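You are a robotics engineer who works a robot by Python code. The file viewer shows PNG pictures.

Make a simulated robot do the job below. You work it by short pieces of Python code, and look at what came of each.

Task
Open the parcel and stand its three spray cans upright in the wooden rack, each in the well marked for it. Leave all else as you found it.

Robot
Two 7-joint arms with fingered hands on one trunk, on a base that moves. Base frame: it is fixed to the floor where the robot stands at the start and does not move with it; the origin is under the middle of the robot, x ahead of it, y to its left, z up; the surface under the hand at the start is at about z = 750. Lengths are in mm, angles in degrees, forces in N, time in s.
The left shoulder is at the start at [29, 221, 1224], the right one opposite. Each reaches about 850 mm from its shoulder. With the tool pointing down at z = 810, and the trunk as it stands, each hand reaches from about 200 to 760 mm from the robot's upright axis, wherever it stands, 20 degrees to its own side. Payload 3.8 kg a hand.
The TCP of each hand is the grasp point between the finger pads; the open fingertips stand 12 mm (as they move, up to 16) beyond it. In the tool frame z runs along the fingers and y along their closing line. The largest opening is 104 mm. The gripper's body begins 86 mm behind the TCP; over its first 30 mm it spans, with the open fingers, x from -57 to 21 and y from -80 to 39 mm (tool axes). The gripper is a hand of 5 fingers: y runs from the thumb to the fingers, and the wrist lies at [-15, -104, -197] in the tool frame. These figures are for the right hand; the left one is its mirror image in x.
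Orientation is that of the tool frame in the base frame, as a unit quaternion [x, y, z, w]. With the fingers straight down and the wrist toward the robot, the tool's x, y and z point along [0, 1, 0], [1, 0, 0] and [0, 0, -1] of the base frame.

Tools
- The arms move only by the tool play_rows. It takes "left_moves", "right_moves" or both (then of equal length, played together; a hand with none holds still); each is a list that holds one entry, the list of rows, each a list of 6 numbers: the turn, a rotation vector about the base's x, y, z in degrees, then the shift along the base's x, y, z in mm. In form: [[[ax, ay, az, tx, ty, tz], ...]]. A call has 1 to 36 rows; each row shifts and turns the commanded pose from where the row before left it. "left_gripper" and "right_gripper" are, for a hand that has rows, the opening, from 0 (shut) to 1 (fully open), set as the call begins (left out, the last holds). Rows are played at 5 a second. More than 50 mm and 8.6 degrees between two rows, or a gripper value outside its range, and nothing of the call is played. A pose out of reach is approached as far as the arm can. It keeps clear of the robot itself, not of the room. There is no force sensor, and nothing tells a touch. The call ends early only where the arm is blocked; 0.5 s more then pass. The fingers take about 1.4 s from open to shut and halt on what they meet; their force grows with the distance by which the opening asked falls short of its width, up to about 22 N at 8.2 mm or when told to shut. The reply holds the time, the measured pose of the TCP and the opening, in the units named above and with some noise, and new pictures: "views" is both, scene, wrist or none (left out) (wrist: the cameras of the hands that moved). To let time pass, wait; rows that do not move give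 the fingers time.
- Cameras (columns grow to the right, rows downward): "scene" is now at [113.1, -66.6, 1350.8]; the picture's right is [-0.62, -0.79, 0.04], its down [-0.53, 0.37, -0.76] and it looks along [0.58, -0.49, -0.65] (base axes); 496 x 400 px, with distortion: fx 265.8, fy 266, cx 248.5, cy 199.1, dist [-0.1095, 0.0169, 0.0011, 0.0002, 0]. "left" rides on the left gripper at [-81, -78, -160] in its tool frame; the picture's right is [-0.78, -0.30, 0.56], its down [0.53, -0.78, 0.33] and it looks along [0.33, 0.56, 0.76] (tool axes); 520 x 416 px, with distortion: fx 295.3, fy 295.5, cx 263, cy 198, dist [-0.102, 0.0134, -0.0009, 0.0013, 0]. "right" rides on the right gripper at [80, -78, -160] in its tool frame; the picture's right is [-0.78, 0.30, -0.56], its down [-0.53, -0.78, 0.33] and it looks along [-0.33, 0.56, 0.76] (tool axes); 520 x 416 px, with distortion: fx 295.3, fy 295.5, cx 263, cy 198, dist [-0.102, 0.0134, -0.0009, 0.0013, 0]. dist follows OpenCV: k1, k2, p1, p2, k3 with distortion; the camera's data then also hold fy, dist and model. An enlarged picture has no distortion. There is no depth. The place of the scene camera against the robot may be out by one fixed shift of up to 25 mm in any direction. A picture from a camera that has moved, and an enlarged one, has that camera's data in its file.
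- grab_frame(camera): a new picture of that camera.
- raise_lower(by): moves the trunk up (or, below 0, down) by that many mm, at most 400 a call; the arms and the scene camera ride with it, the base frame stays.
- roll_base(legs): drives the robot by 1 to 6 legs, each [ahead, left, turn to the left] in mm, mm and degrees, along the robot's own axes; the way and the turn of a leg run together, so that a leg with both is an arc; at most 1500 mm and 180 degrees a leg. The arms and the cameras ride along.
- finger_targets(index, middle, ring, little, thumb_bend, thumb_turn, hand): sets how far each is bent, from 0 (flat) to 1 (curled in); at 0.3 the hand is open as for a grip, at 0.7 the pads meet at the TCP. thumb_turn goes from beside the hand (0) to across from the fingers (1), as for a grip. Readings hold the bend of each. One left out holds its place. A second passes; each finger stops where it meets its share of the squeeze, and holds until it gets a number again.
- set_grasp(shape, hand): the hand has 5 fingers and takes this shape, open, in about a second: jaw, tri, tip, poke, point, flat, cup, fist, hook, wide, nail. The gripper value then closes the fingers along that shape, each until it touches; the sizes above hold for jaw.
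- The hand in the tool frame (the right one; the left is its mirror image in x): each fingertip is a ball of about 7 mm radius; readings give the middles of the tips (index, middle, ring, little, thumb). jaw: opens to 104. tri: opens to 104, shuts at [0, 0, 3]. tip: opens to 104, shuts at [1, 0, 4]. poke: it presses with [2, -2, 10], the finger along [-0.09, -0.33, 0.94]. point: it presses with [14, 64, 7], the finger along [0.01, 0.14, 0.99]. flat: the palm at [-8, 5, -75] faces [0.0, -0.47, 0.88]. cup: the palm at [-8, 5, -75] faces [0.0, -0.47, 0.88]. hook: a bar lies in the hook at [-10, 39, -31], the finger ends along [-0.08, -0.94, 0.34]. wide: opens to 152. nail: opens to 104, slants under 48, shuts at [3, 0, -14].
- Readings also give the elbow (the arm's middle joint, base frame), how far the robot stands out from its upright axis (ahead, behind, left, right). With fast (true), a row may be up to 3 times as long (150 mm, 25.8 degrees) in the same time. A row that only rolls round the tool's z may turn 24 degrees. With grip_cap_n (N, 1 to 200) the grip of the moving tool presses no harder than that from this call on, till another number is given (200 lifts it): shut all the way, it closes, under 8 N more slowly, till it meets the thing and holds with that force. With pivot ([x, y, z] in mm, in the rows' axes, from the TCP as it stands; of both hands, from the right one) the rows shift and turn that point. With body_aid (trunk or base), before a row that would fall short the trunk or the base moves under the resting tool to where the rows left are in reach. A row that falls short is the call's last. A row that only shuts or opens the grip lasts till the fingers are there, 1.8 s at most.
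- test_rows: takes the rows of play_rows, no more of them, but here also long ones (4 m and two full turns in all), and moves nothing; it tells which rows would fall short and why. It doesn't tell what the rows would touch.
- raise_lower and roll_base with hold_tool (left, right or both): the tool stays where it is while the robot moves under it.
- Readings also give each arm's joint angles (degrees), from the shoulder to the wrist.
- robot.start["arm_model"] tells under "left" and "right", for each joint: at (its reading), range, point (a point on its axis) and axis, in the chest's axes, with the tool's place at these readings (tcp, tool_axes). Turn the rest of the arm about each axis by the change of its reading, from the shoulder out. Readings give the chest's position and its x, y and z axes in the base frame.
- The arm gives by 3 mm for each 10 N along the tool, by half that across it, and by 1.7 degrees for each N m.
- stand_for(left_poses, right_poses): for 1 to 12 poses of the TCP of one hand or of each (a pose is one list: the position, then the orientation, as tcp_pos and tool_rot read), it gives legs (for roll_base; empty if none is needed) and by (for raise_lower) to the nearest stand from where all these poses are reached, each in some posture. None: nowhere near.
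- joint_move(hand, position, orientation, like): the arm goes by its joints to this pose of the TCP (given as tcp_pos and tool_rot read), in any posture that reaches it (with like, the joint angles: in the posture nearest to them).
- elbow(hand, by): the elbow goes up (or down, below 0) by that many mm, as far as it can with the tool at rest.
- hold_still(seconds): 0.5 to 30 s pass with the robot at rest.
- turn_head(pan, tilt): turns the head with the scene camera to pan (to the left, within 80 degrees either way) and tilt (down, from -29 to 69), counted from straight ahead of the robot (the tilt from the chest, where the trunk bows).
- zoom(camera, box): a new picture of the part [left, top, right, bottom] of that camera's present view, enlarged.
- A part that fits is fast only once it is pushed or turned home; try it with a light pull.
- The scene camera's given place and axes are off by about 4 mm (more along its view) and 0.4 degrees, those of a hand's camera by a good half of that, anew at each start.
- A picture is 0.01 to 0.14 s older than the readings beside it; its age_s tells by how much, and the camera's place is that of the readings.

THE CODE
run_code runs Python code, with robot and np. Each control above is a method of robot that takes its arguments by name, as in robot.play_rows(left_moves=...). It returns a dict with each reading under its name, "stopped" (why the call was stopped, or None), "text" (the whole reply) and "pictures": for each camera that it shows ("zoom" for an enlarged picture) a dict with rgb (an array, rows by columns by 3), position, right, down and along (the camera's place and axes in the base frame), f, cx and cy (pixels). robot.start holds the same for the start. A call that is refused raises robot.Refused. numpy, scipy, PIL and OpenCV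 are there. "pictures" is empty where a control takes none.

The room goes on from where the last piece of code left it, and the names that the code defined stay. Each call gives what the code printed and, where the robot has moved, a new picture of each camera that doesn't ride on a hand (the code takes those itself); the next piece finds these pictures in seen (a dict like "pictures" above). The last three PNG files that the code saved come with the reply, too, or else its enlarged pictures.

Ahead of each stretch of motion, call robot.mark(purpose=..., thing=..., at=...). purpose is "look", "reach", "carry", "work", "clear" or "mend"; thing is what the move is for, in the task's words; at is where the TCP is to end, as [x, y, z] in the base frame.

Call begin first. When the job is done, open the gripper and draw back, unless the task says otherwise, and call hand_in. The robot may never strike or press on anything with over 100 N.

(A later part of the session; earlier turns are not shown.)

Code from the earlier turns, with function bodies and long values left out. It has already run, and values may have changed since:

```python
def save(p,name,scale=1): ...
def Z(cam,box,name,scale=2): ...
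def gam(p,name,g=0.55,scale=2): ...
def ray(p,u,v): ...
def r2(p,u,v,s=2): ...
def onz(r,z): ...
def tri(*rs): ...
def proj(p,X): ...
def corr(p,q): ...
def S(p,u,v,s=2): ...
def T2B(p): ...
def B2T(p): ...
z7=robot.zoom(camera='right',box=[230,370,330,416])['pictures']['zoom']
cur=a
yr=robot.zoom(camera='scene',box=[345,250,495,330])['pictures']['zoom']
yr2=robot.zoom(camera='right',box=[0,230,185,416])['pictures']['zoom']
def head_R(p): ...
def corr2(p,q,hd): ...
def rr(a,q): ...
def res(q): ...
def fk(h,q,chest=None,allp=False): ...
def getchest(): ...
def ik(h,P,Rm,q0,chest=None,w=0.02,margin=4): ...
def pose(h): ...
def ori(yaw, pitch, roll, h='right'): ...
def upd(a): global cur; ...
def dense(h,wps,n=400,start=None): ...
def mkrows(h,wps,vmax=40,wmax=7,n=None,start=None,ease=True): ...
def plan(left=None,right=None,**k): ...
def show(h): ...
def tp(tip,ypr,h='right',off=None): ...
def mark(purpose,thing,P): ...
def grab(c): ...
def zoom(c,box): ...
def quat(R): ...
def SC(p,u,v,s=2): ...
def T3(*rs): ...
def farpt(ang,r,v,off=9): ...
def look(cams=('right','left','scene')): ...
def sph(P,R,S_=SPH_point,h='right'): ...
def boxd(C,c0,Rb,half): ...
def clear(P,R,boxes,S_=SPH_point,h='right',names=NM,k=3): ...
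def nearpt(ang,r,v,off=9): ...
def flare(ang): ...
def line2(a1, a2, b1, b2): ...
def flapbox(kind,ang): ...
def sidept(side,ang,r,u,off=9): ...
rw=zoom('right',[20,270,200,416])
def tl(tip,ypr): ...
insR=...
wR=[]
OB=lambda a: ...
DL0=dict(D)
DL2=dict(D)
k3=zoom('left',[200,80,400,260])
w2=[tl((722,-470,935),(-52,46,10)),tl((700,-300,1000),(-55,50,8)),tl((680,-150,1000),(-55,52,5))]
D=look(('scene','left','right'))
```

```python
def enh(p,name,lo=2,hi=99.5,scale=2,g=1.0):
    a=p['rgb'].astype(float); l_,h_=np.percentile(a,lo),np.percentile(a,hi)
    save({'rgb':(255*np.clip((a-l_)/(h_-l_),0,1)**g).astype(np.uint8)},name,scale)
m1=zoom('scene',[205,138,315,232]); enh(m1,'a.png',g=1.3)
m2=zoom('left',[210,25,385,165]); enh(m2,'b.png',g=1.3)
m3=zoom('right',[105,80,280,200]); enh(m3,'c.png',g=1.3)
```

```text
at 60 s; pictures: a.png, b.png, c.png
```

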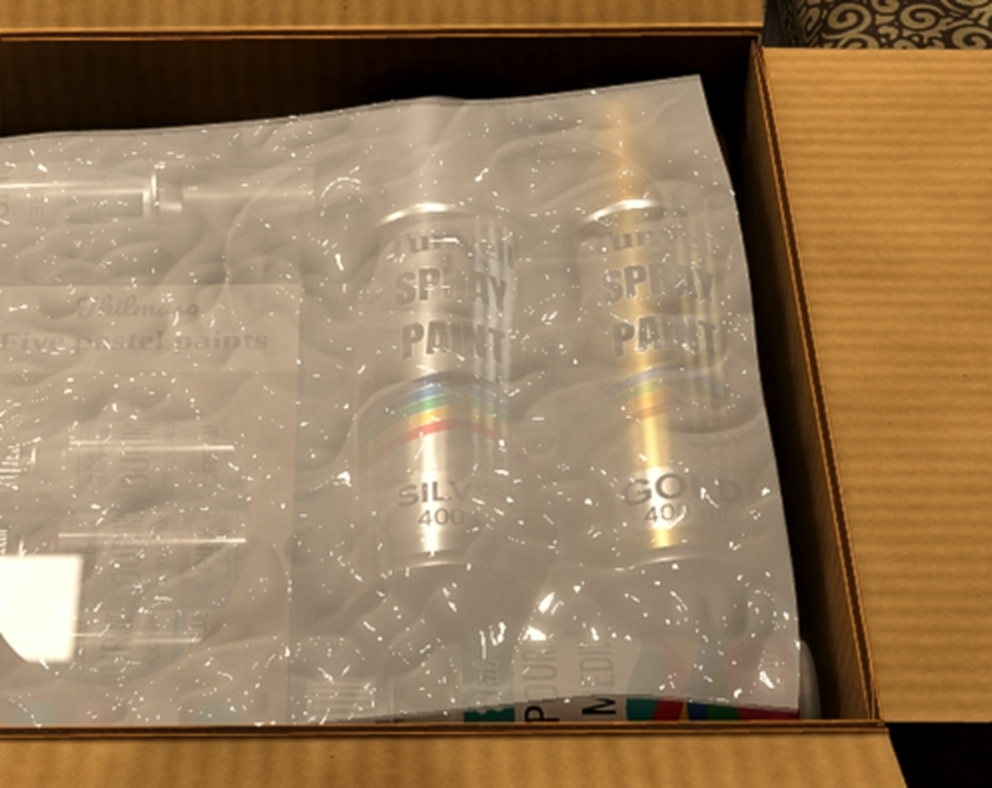

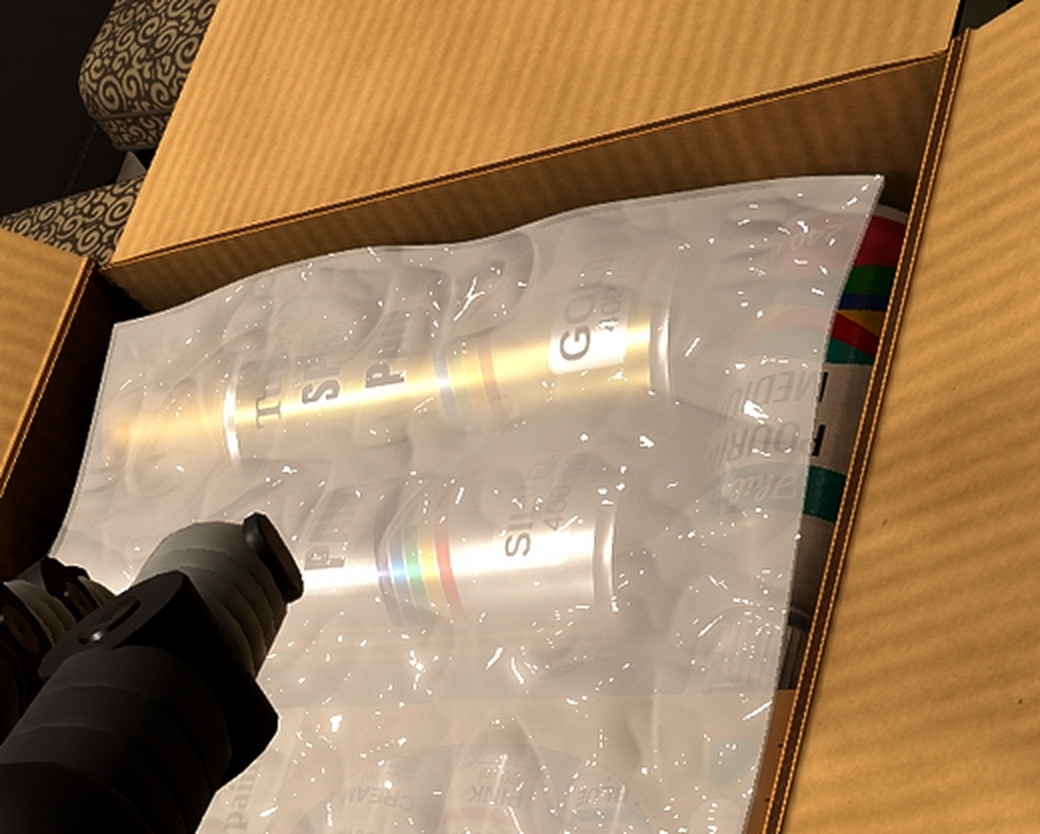

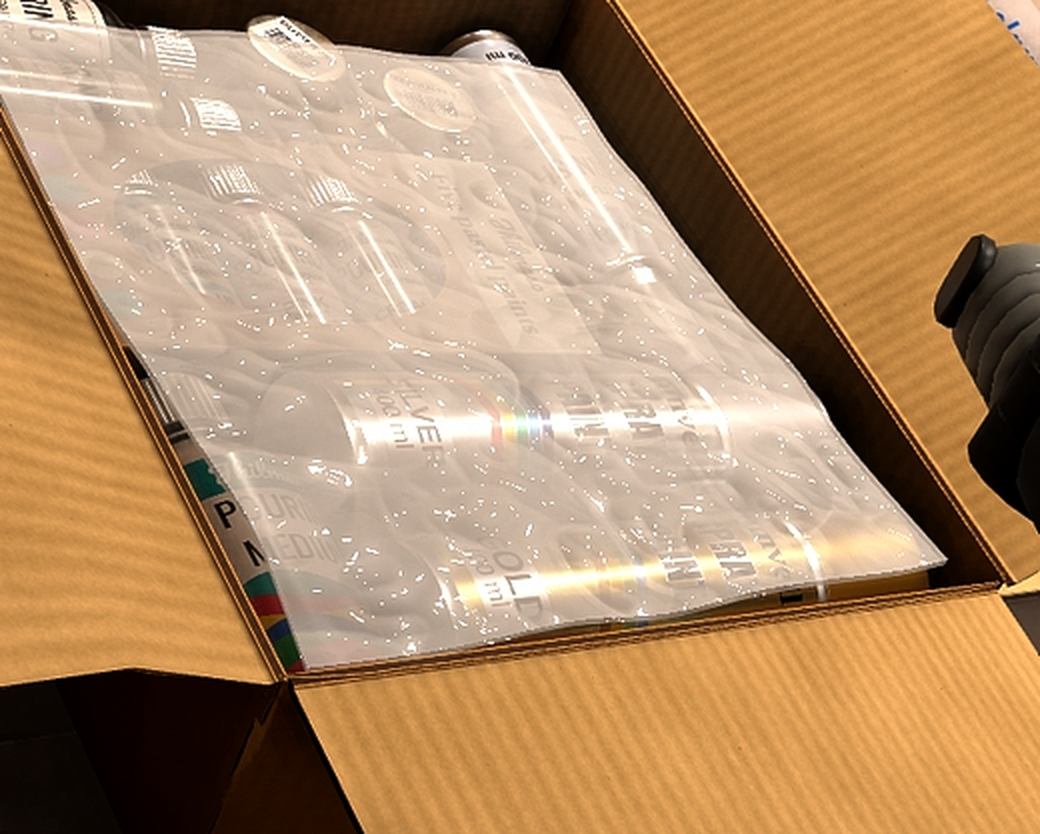

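```python
print('sheet FR',T3(SC(m1,699,75),r2(m2,115,324),r2(m3,947,565)))
print('sheet NR',T3(SC(m1,798,711),r2(m2,884,176),r2(m3,303,667)))
print('sheet FL',T3(SC(D['scene'],361,309),r2(m3,560,70)))
print('sheet NL',B2T(onz(r2(D['left'],634,501),828)),T3(r2(D['left'],634,501),r2(D['right'],197,138)))
print('box inner FR',T3(SC(m1,753,38),r2(m2,104,268),r2(m3,1000,583)),'NR',T3(SC(m1,876,719),r2(m2,945,54),r2(m3,292,678)))
print('silver S',T3(SC(m1,408,495),r2(m2,517,545)),'gold G',T3(SC(m1,637,492),r2(m2,574,346)))
print('silver P',T3(SC(m1,412,341),r2(m2,325,556)),'gold P',T3(SC(m1,622,338),r2(m2,385,375)))
print('silver V..E',T3(SC(m1,460,495),r2(m3,425,415)))
print('right edge of sheet',line2(r2(m2,300,262),r2(m2,350,250),SC(m1,725,165),SC(m1,748,262)),line2(r2(m2,600,205),r2(m2,700,188),SC(m1,775,470),SC(m1,795,600)))
print('pastel box corner FR',T3(SC(m1,300,285),r2(m3,598,352)))
print('varnish neck',T3(SC(m1,152,190),r2(m3,632,262)))
m4=zoom('scene',[150,138,250,232]); enh(m4,'a.png',g=1.3)
m5=zoom('left',[200,170,350,300]); enh(m5,'b.png',g=1.3)
enh(k3,'c.png')
```

```text
sheet FR (array([ 874.4, -381.9,  856. ]), [2.3, 1.8, 1.4])
sheet NR (array([ 633.8, -384.9,  846.8]), [0.8, 1.6, 0.9])
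sheet FL (array([871.9, -95.3, 834.1]), [0.3, 0.3])
sheet NL [ 642.1 -109.6  828. ] (array([ 637.5, -108.1,  837.4]), [0.3, 0.3])
box inner FR (array([ 881.3, -398.9,  864.4]), [2.3, 1.4, 1.3]) NR (array([ 619.2, -399.7,  863.9]), [0.5, 0.9, 0.4])
silver S (array([ 703.6, -286.1,  850.9]), [1.1, 1.1]) gold G (array([ 706.3, -348.8,  848. ]), [0.9, 0.9])
silver P (array([ 760.6, -287.3,  852.8]), [1.3, 1.3]) gold P (array([ 763.1, -348.2,  850.4]), [0.9, 0.9])
silver V..E (array([ 706.5, -300.2,  847.3]), [1.1, 1.1])
right edge of sheet [array([ 797.3, -383.6,  863.6]), array([ 780.9, -385. ,  862.5])] [array([ 704.9, -385. ,  858.1]), array([ 678.7, -385.7,  855.7])]
pastel box corner FR (array([ 807.2, -252.5,  828.4]), [0.1, 0.1])
varnish neck (array([ 850.7, -203.3,  828.6]), [0.6, 0.6])
at 60 s; pictures: a.png, b.png, c.png
```

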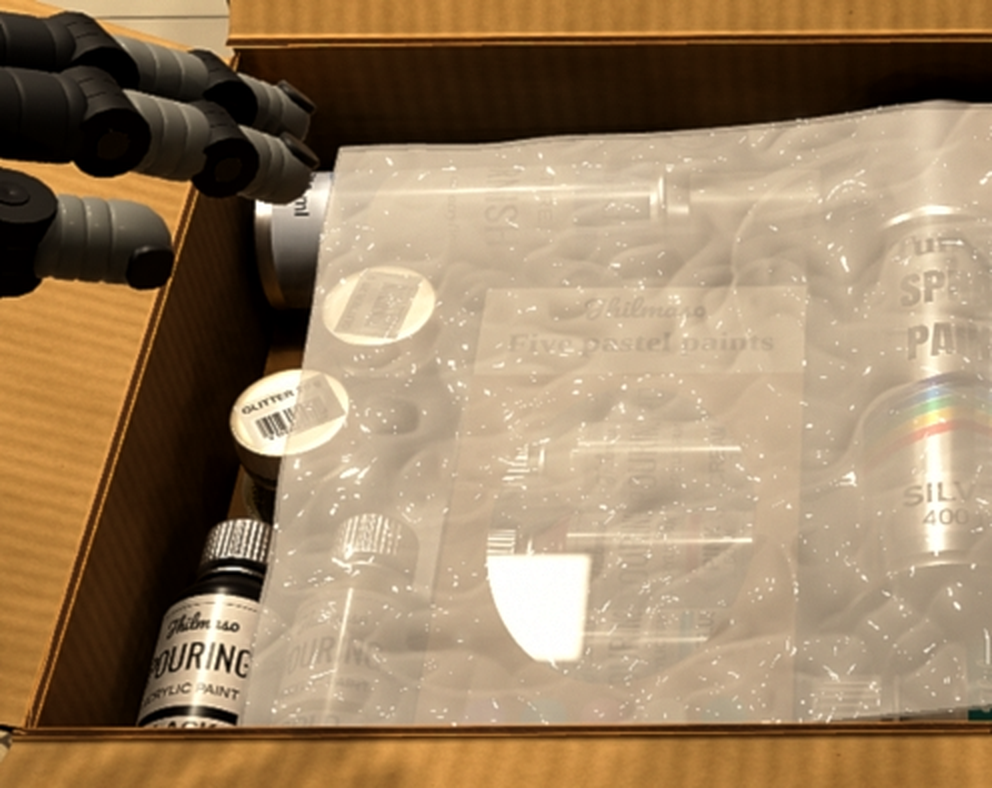

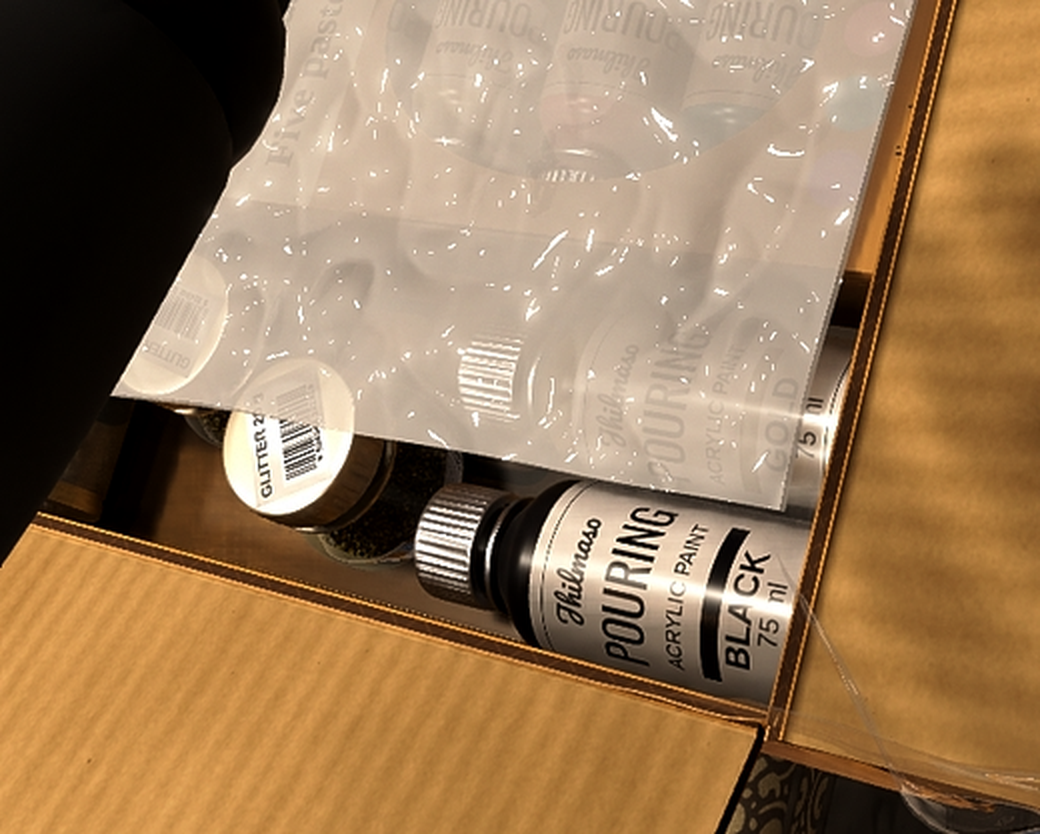

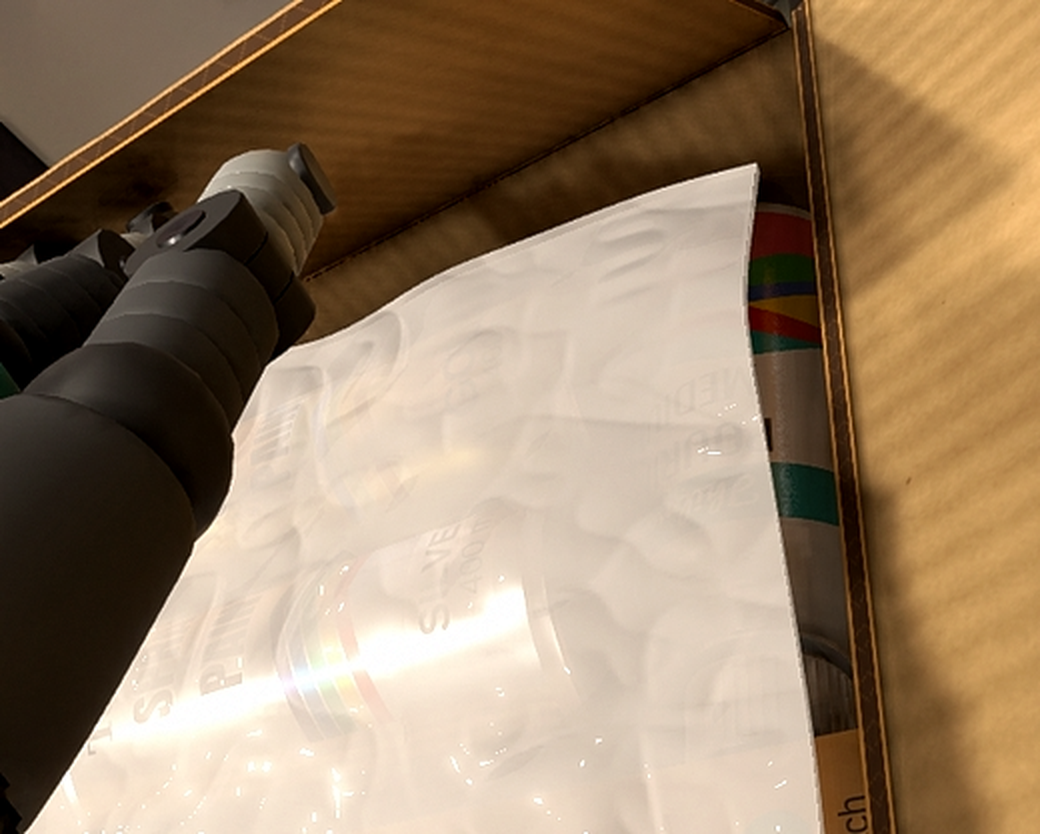

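```python
print('F',T3(r2(m5,283,157),r2(m3,421,181)),T3(r2(m5,283,157),SC(m4,516,342)),T3(r2(m3,421,181),SC(m4,516,342)))
print('box FL',T3(SC(m4,487,290),r2(m3,490,160)))
print('near text',T3(r2(DL2['left'],762,738),r2(DL0['left'],680,388)), T3(r2(DL2['left'],750,507),r2(DL0['left'],657,235)))
print('jar1',T3(r2(m5,288,440),r2(m3,296,48)),T3(r2(m5,288,440),SC(m4,290,412)),'jar2',T3(SC(m4,380,307),r2(m3,430,100)))
def circ(pts):
    pts=np.array(pts); A=np.c_[2*pts,np.ones(len(pts))]; s=np.linalg.lstsq(A,(pts**2).sum(1),rcond=None)[0]
    r=np.sqrt(s[2]+s[0]**2+s[1]**2); return s[:2],round(2*r,1),np.round(np.linalg.norm(pts-s[:2],axis=1)-r,1)
print('rack corners (right cam x2)',T3(r2(rw,322,53,1),r2(z7,602,456)),T3(r2(rw,322,53,1),SC(yr,73,228)),T3(r2(rw,106,134,1),SC(yr,146,486)),T3(r2(yr2,843,360),SC(yr,760,225)),T3(r2(yr2,668,735),SC(yr,917,482)))
for zt in [798,800]:
  print(zt)
  print('varn R',circ([B2T(onz(r2(rw,*c,1),zt))[:2] for c in [(189,180),(200,140),(235,115),(270,113),(298,128),(308,155),(297,195),(260,219),(225,220),(200,205)]]))
  print('varn S',circ([B2T(onz(SC(yr,*c),zt))[:2] for c in [(146,330),(157,298),(198,284),(245,297),(277,330),(287,370),(275,402),(240,415),(195,404),(158,368)]]))
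  print('silv R',circ([B2T(onz(r2(yr2,*c),zt))[:2] for c in [(17,372),(55,275),(160,200),(288,182),(375,220),(409,295),(375,400),(280,468),(165,497),(60,465)]]))
  print('silv S',circ([B2T(onz(SC(yr,*c),zt))[:2] for c in [(343,310),(360,272),(408,257),(475,275),(532,330),(552,385),(535,428),(488,445),(420,426),(362,368)]]))
  print('gold R',circ([B2T(onz(r2(yr2,*c),zt))[:2] for c in [(441,515),(465,425),(545,350),(635,329),(710,365),(738,440),(715,530),(645,602),(560,627),(478,598)]]))
  print('gold S',circ([B2T(onz(SC(yr,*c),zt))[:2] for c in [(594,295),(612,265),(655,256),(725,275),(785,330),(812,390),(798,430),(755,443),(685,424),(620,365)]]))
```

```text
F (array([ 779.1, -166.5,  830.4]), [3.9, 3.9]) (array([ 779.1, -165.6,  834.9]), [0.9, 0.9]) (array([ 779.6, -164.7,  828.6]), [3.1, 3.1])
box FL (array([ 810.8, -151.7,  827.5]), [1.8, 1.8])
near text (array([ 634.1, -169. ,  828.4]), [0.1, 0.1]) (array([ 633. , -244.4,  828.7]), [0.3, 0.3])
jar1 (array([ 754.8, -102.6,  831.4]), [1.1, 1.1]) (array([ 751.6, -102. ,  834.8]), [1.4, 1.4]) jar2 (array([ 801.2, -119.4,  828. ]), [0.6, 0.6])
rack corners (right cam x2) (array([ 551. , -511.9,  799.7]), [0.3, 0.3]) (array([ 552.1, -511.1,  797.6]), [0.8, 0.8]) (array([ 460.3, -510.5,  798.1]), [0.5, 0.5]) (array([ 552.2, -767.7,  796.8]), [1.4, 1.4]) (array([ 460.1, -767. ,  798. ]), [1.7, 1.7])
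798
varn R (array([ 505.7, -549.3]), np.float64(48.6), array([-0.1,  1. ,  0.4, -0.7, -0.5, -0.3,  1.3,  0.1, -0.6, -0.7]))
varn S (array([ 507.6, -549.3]), np.float64(47.7), array([-0.1, -0.1, -0.6,  0.6,  0.4, -0.5, -0.2, -0.2,  0.4,  0.2]))
silv R (array([ 505.2, -631.1]), np.float64(68.3), array([-0.1,  0.6,  0.2, -0.4, -0.4, -0.1,  1.1, -0.4, -0.3, -0.3]))
silv S (array([ 507.4, -629.9]), np.float64(67.4), array([ 0. ,  0. , -0.3,  0.6, -0.2, -0.1, -0.3,  0. ,  0.6, -0.4]))
gold R (array([ 504.8, -721.5]), np.float64(68.3), array([-0.1,  0.4,  0.1, -0. , -0.3, -0.3,  0.3,  0.4, -0.2, -0.5]))
gold S (array([ 507.7, -719.6]), np.float64(67.1), array([ 0.3,  0.3, -0.4,  0.7, -0.7, -0.1,  0.3,  0.1,  0.4, -0.8]))
800
varn R (array([ 505.3, -549.7]), np.float64(48.3), array([-0.1,  1. ,  0.4, -0.7, -0.5, -0.3,  1.3,  0.1, -0.6, -0.7]))
varn S (array([ 506.8, -548.3]), np.float64(47.5), array([-0.1, -0.1, -0.6,  0.6,  0.4, -0.5, -0.2, -0.2,  0.4,  0.2]))
silv R (array([ 505.3, -631.3]), np.float64(68.0), array([-0.1,  0.6,  0.2, -0.4, -0.4, -0.1,  1. , -0.4, -0.3, -0.3]))
silv S (array([ 506.7, -628.6]), np.float64(67.2), array([ 0. ,  0. , -0.3,  0.6, -0.2, -0.1, -0.3,  0. ,  0.6, -0.4]))
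gold R (array([ 504.8, -721.2]), np.float64(67.9), array([-0.1,  0.4,  0.1, -0. , -0.3, -0.3,  0.3,  0.4, -0.2, -0.4]))
gold S (array([ 506.9, -717.9]), np.float64(66.9), array([ 0.3,  0.3, -0.4,  0.7, -0.7, -0.1,  0.3,  0.1,  0.4, -0.8]))
at 60 s; pictures: none, as the robot has not moved
```

```python
Rsh=ori(-90,53,0,'left')
wp=[(T2B((715,-170,930)),ori(-80,53,2,'left')),(T2B((742,-201,858)),Rsh)]
pl=plan(left=wp,vmax=30); t=robot.test_rows(**pl); print(t['text'])
if 'every row' in t['text']:
    mark('reach','plastic sheet in the parcel',T2B((742,-201,840)))
    upd(robot.set_grasp(shape='jaw',hand='left'))
    upd(robot.play_rows(**plan(left=wp,vmax=30),left_gripper=0.68)); show('left'); print(cur['left_fingertips'])
    D=look(('scene','left','right'))
```

```text
every row is in reach
left fingertips at the last pose, as now bent (base frame): [[590.0, -522.0, 883.0], [609.0, -539.0, 878.0], [633.0, -534.0, 877.0], [661.0, -520.0, 889.0], [576.0, -476.0, 905.0]]
left tcp [ 742.3 -201.3  859.1] open 70.2 q [56.0, 17.0, -41.5, 53.7, 76.1, -79.7, -72.5] elbow [ 439.4   -1.3 1067.4] bend [0.43, 0.43, 0.43, 0.44, 0.43, 0.99]
  tips [[ 735.8 -243.1  854.9]
 [ 753.4 -244.3  856.1]
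 [ 769.3 -244.4  858.8]
 [ 784.3 -244.2  871.3]
 [ 741.6 -157.8  856. ]]
[[-6.7, 41.8, 4.1], [10.9, 43.1, 2.9], [26.8, 43.2, 0.2], [41.8, 43.1, -12.3], [-0.6, -43.5, 3.2]]
at 63 s; pictures: scene, a.png, b.png, c.png
```

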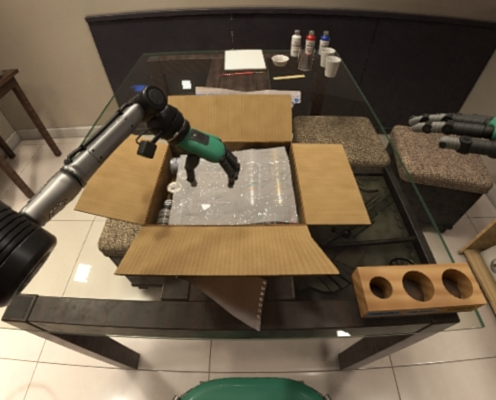

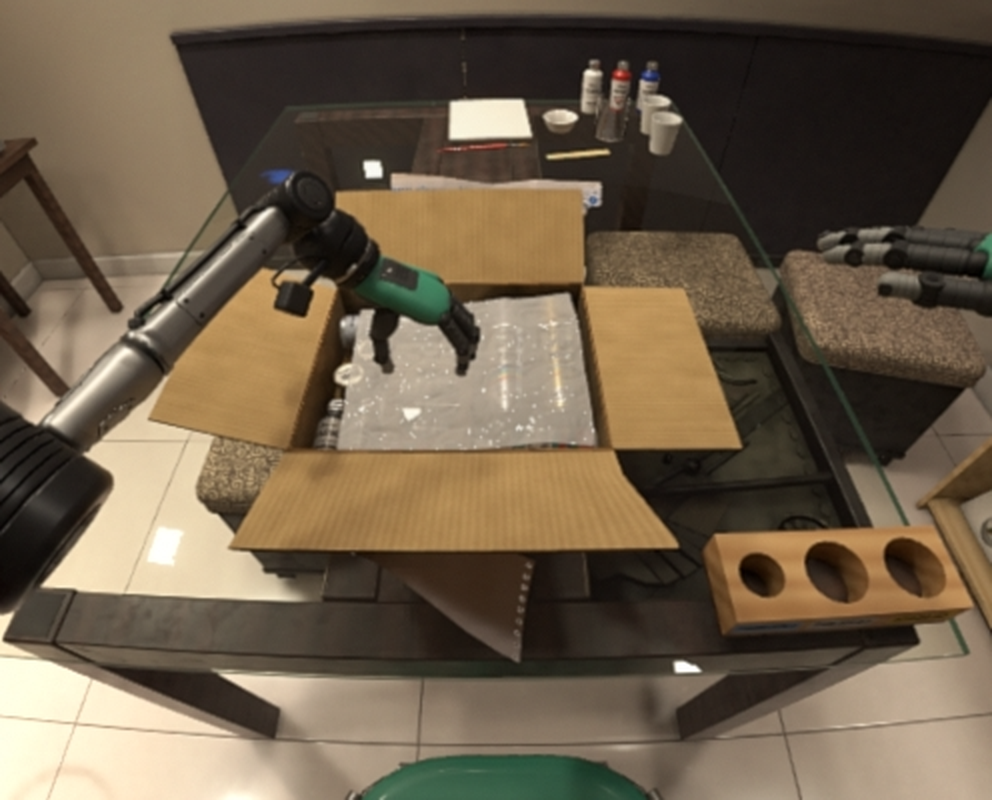

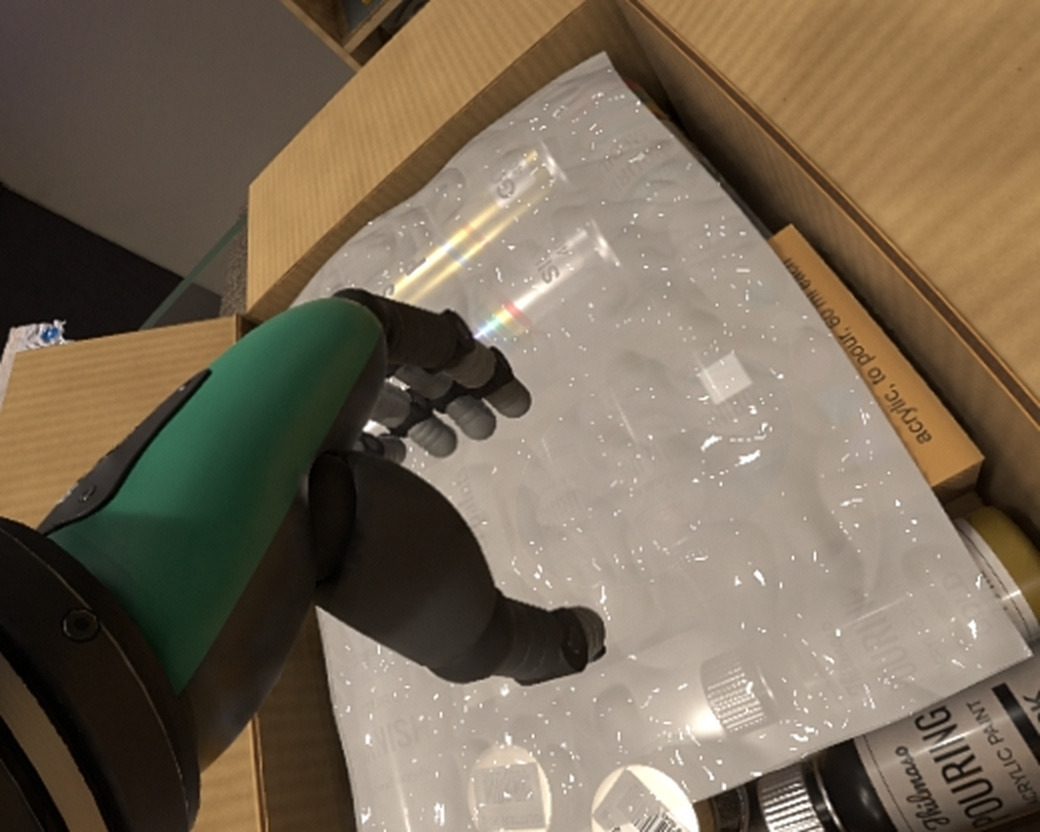

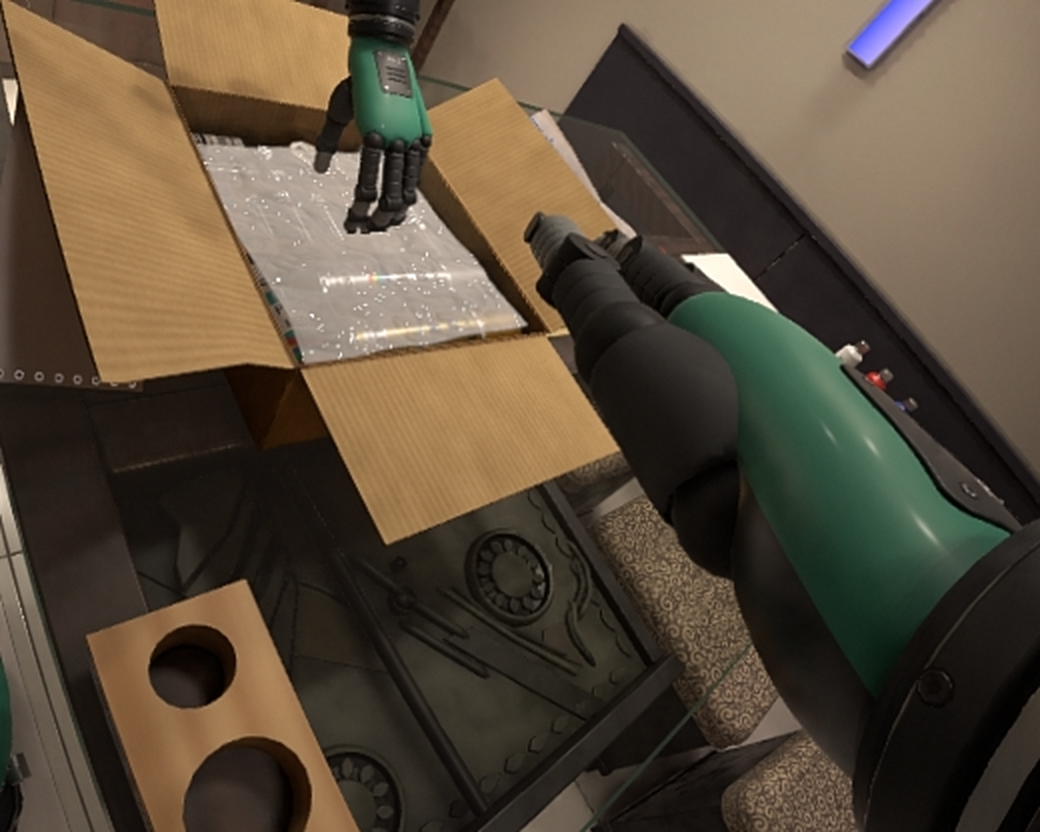

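```python
def shift(h,d,n=None,vmax=10,**k):
    d=T2B(d); n=n or max(1,int(np.ceil(np.linalg.norm(d)/vmax)))
    return upd(robot.play_rows(**{h+'_moves':[[[0,0,0]+[float(x) for x in d/n]]*n]},**k))
def grip(h,val,n=1,**k): return upd(robot.play_rows(**{h+'_moves':[[[0,0,0,0,0,0]]*n],h+'_gripper':val},**k))
z0=pose('left')[0][2]
upd(robot.play_rows(left_moves=[[[0,0,0,0,0,-9],[0,0,0,0,0,-7],[0,0,0,0,0,float(838-z0+16)]]])); show('left')
mark('work','plastic sheet in the parcel',pose('left')[0])
grip('left',0.0); show('left')
D=look(('scene','left','right'))
```

```text
left tcp [ 741.8 -202.8  842. ] open 69.9 q [55.6, 15.8, -41.5, 50.8, 75.9, -78.0, -74.8] elbow [ 440.2   -8.3 1061.9] bend [0.43, 0.43, 0.43, 0.44, 0.43, 0.99]
  tips [[ 735.4 -244.7  838. ]
 [ 753.1 -245.7  839.3]
 [ 768.8 -245.9  842.1]
 [ 783.8 -245.7  854.7]
 [ 742.8 -159.4  838.3]]
left tcp [ 741.9 -203.1  841.8] open 59.5 q [55.6, 15.7, -41.5, 50.8, 75.9, -78.0, -74.8] elbow [ 440.2   -8.3 1061.9] bend [0.47, 0.47, 0.49, 0.49, 0.48, 1.0]
  tips [[ 735.8 -239.9  837.5]
 [ 752.6 -239.7  838.9]
 [ 769.2 -237.7  842.1]
 [ 782.5 -237.6  851.8]
 [ 741.4 -164.8  838.9]]
at 66 s; pictures: scene, a.png, b.png, c.png
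```

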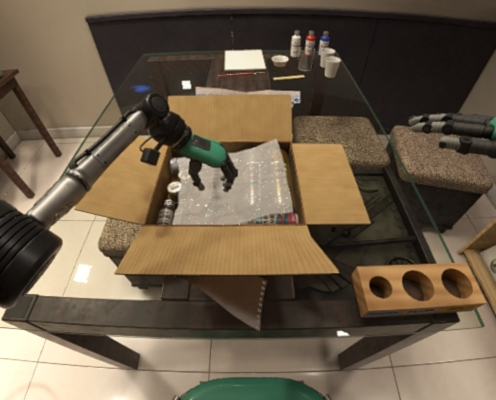

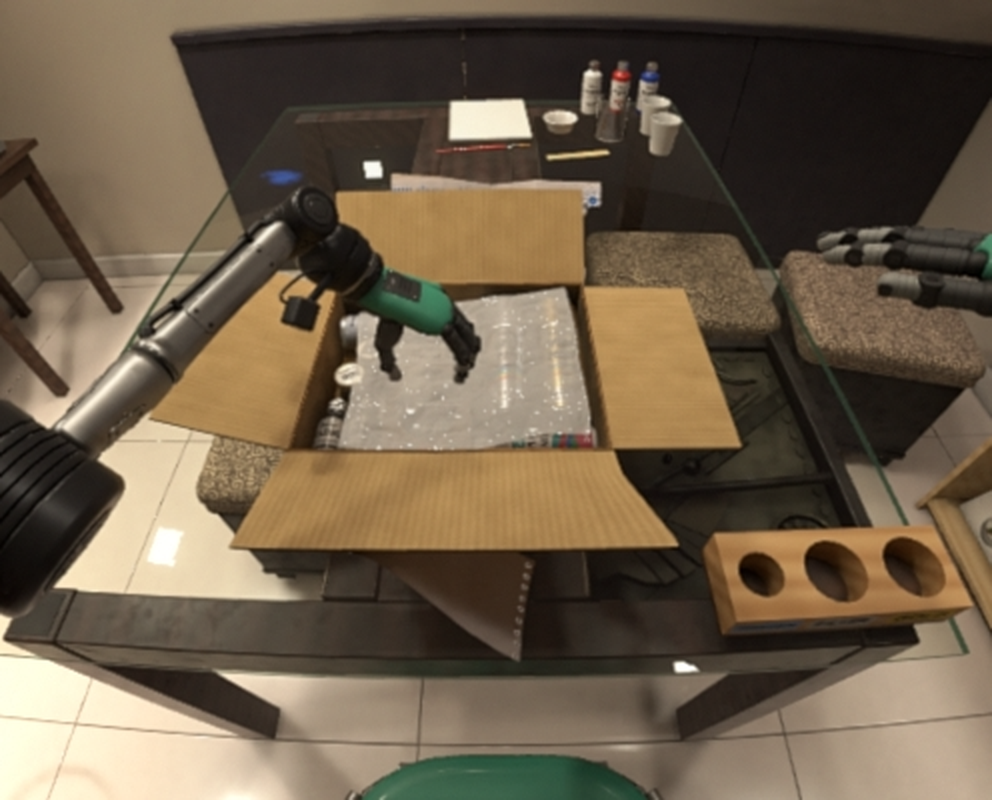

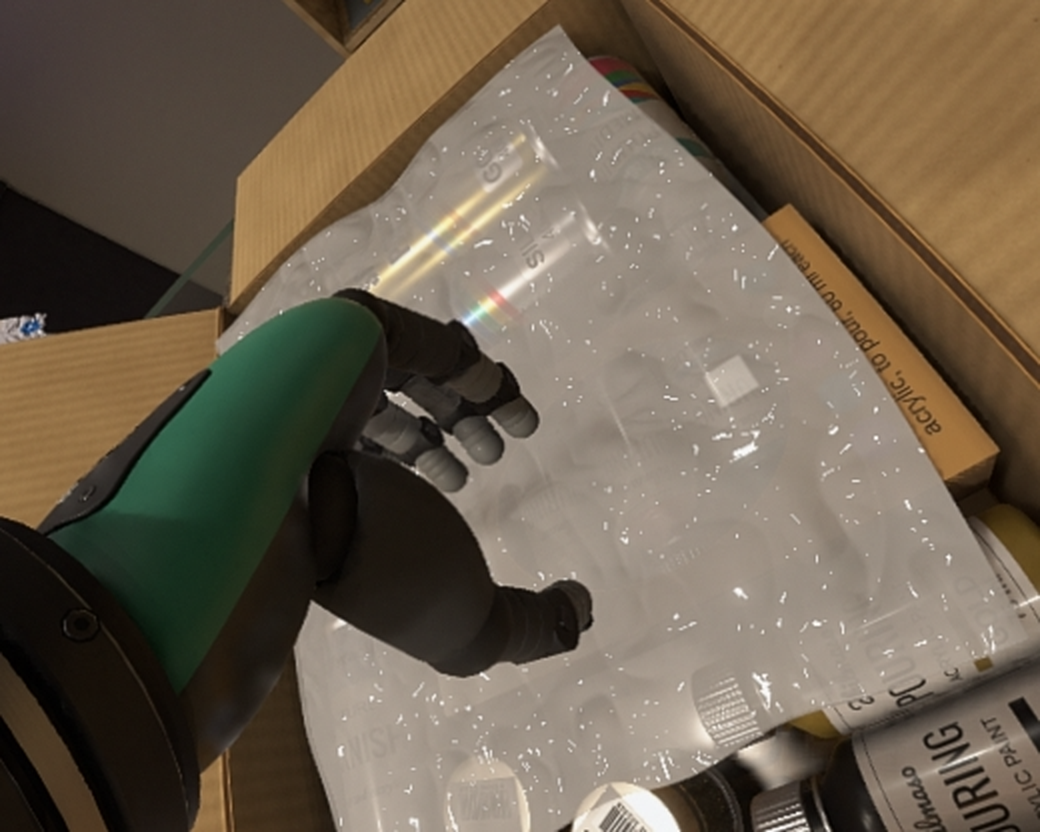

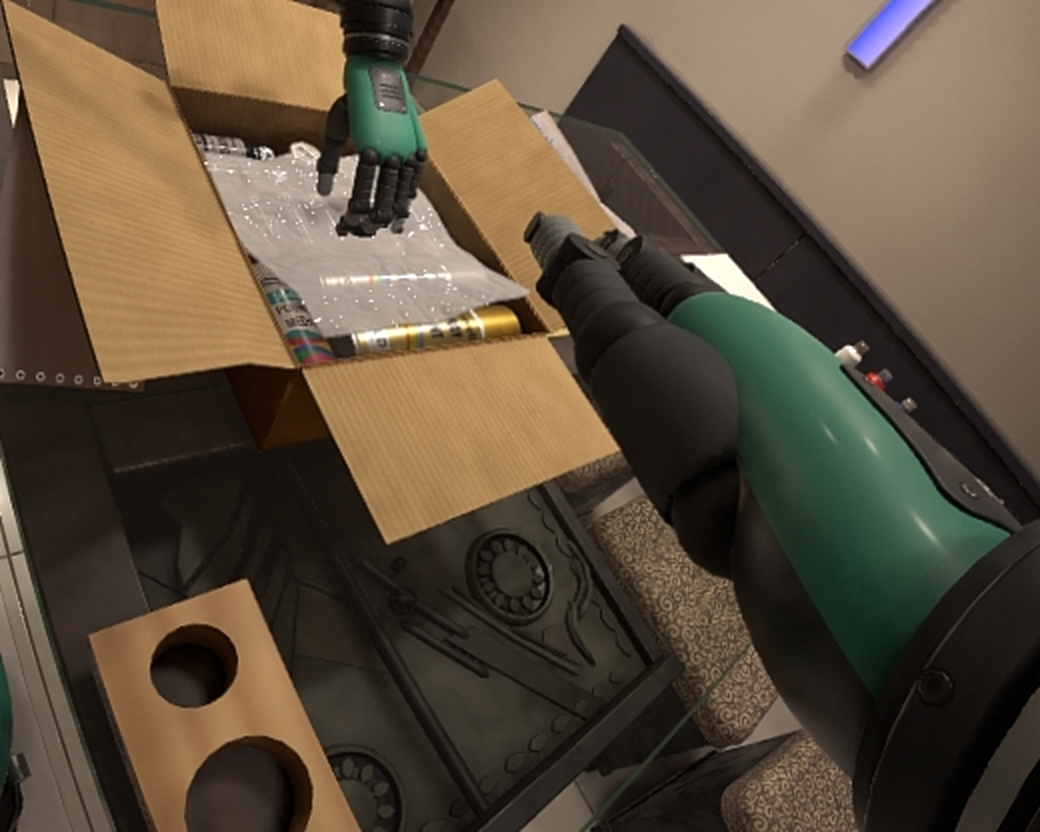

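```python
upd(robot.play_rows(left_moves=[[[0,0,0,0,0,1.3],[0,0,0,0,0,1.2]]+[[0,0,0,0,0,0]]*4],left_gripper=0.0)); show('left')
D=look(('scene','left','right'))
```

```text
left tcp [ 741.4 -202.3  844.1] open 3.7 q [55.5, 16.0, -41.5, 51.4, 75.8, -78.1, -74.5] elbow [ 438.7   -5.9 1065.5] bend [0.69, 0.7, 0.71, 0.46, 0.69, 1.0]
  tips [[ 735.5 -211.9  841.9]
 [ 752.8 -209.6  840. ]
 [ 767.7 -205.4  843.8]
 [ 783.3 -240.2  855.5]
 [ 741.6 -193.2  840.8]]
at 69 s; pictures: scene, a.png, b.png, c.png
```

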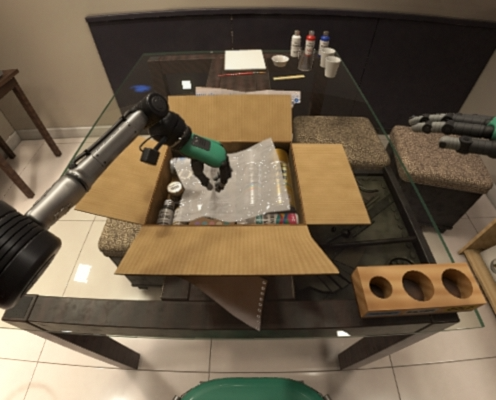

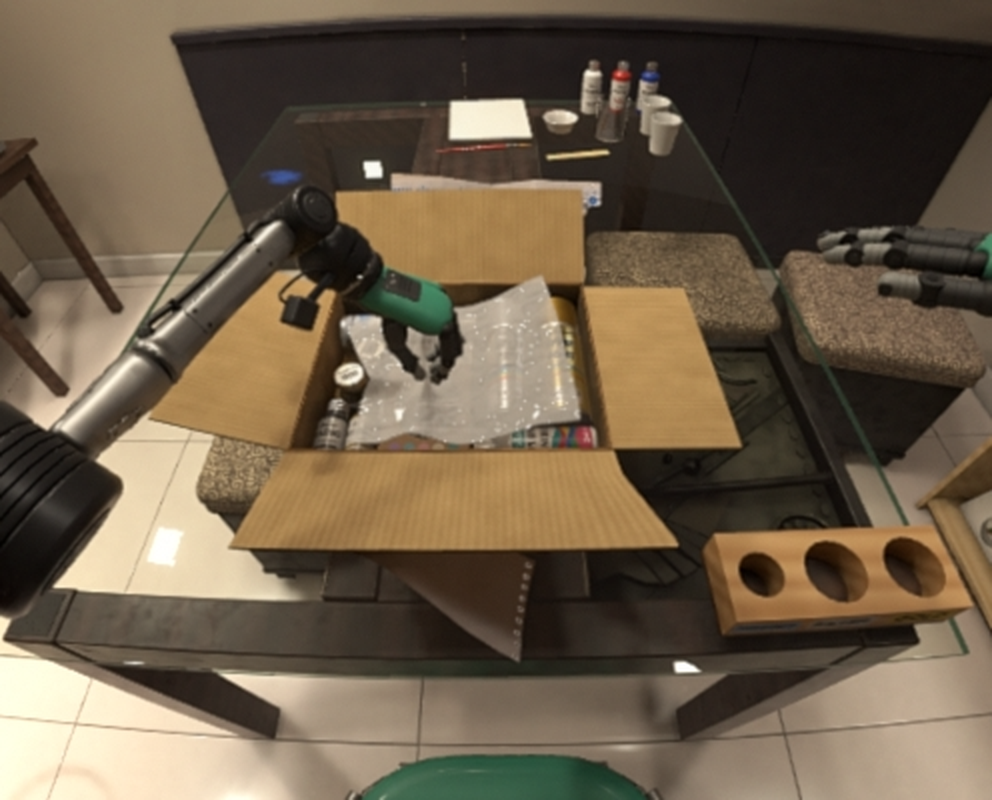

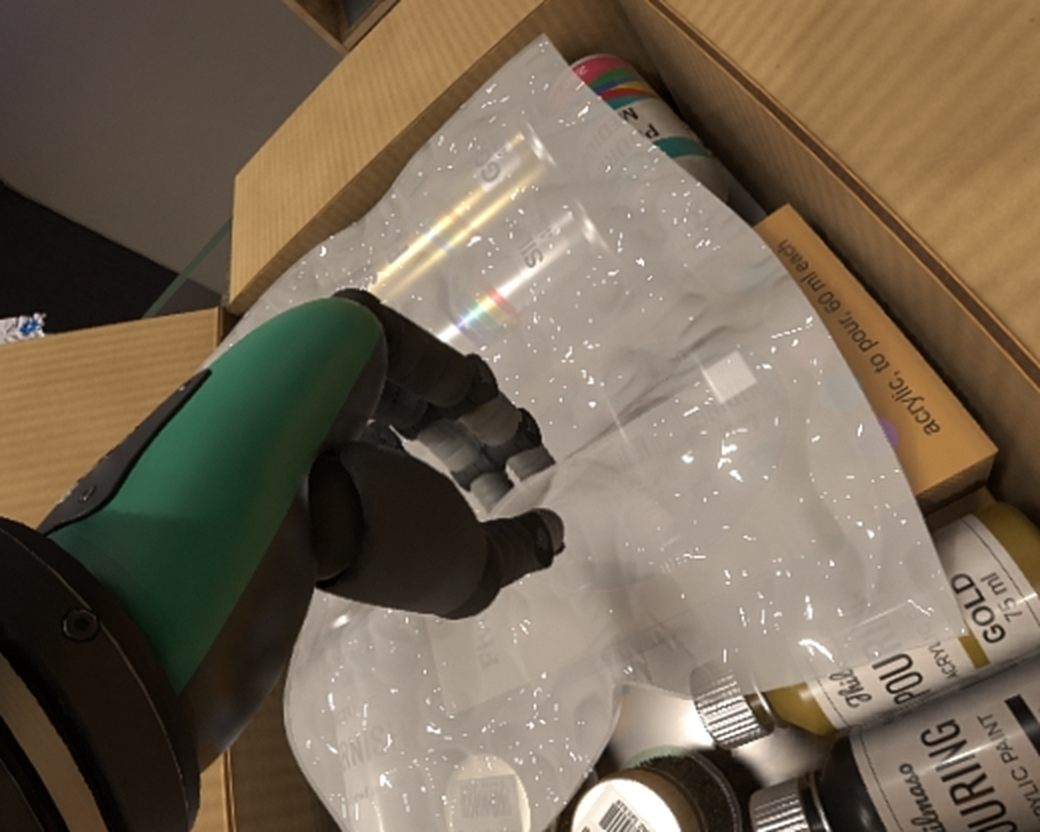

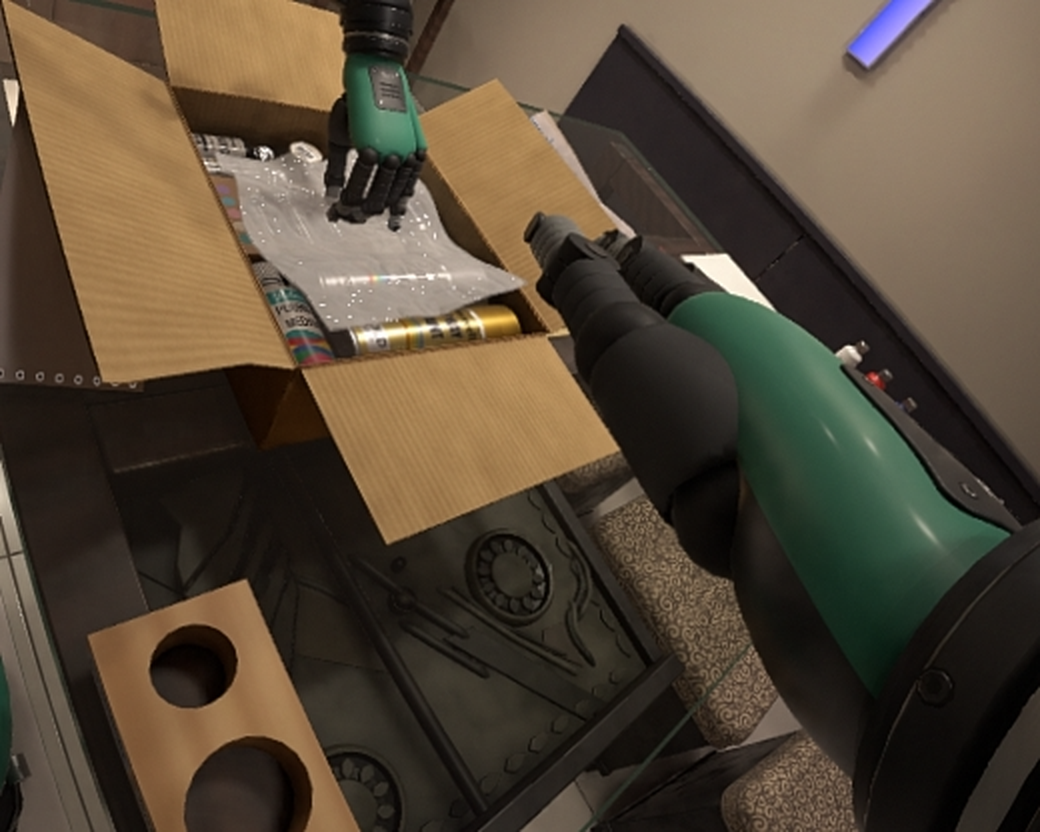

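```python
SHEET0=pose('left')
mark('carry','plastic sheet in the parcel',pose('left')[0]+[0,0,110])
upd(robot.play_rows(left_moves=[[[0,0,0,0,0,z_] for z_ in (6,10,14,20,24,22,14)]])); show('left')
D=look(('scene','left','right'))
```

```text
left tcp [ 740.  -201.9  949.9] open 2.8 q [60.6, 19.3, -38.8, 63.0, 76.8, -87.9, -63.1] elbow [ 449.8   10.1 1087.2] bend [0.69, 0.69, 0.71, 0.46, 0.69, 1.0]
  tips [[ 734.1 -211.5  947.7]
 [ 751.5 -209.6  945. ]
 [ 766.2 -204.9  949.4]
 [ 782.  -239.7  960.9]
 [ 740.3 -194.1  946.3]]
at 72 s; pictures: scene, a.png, b.png, c.png
```

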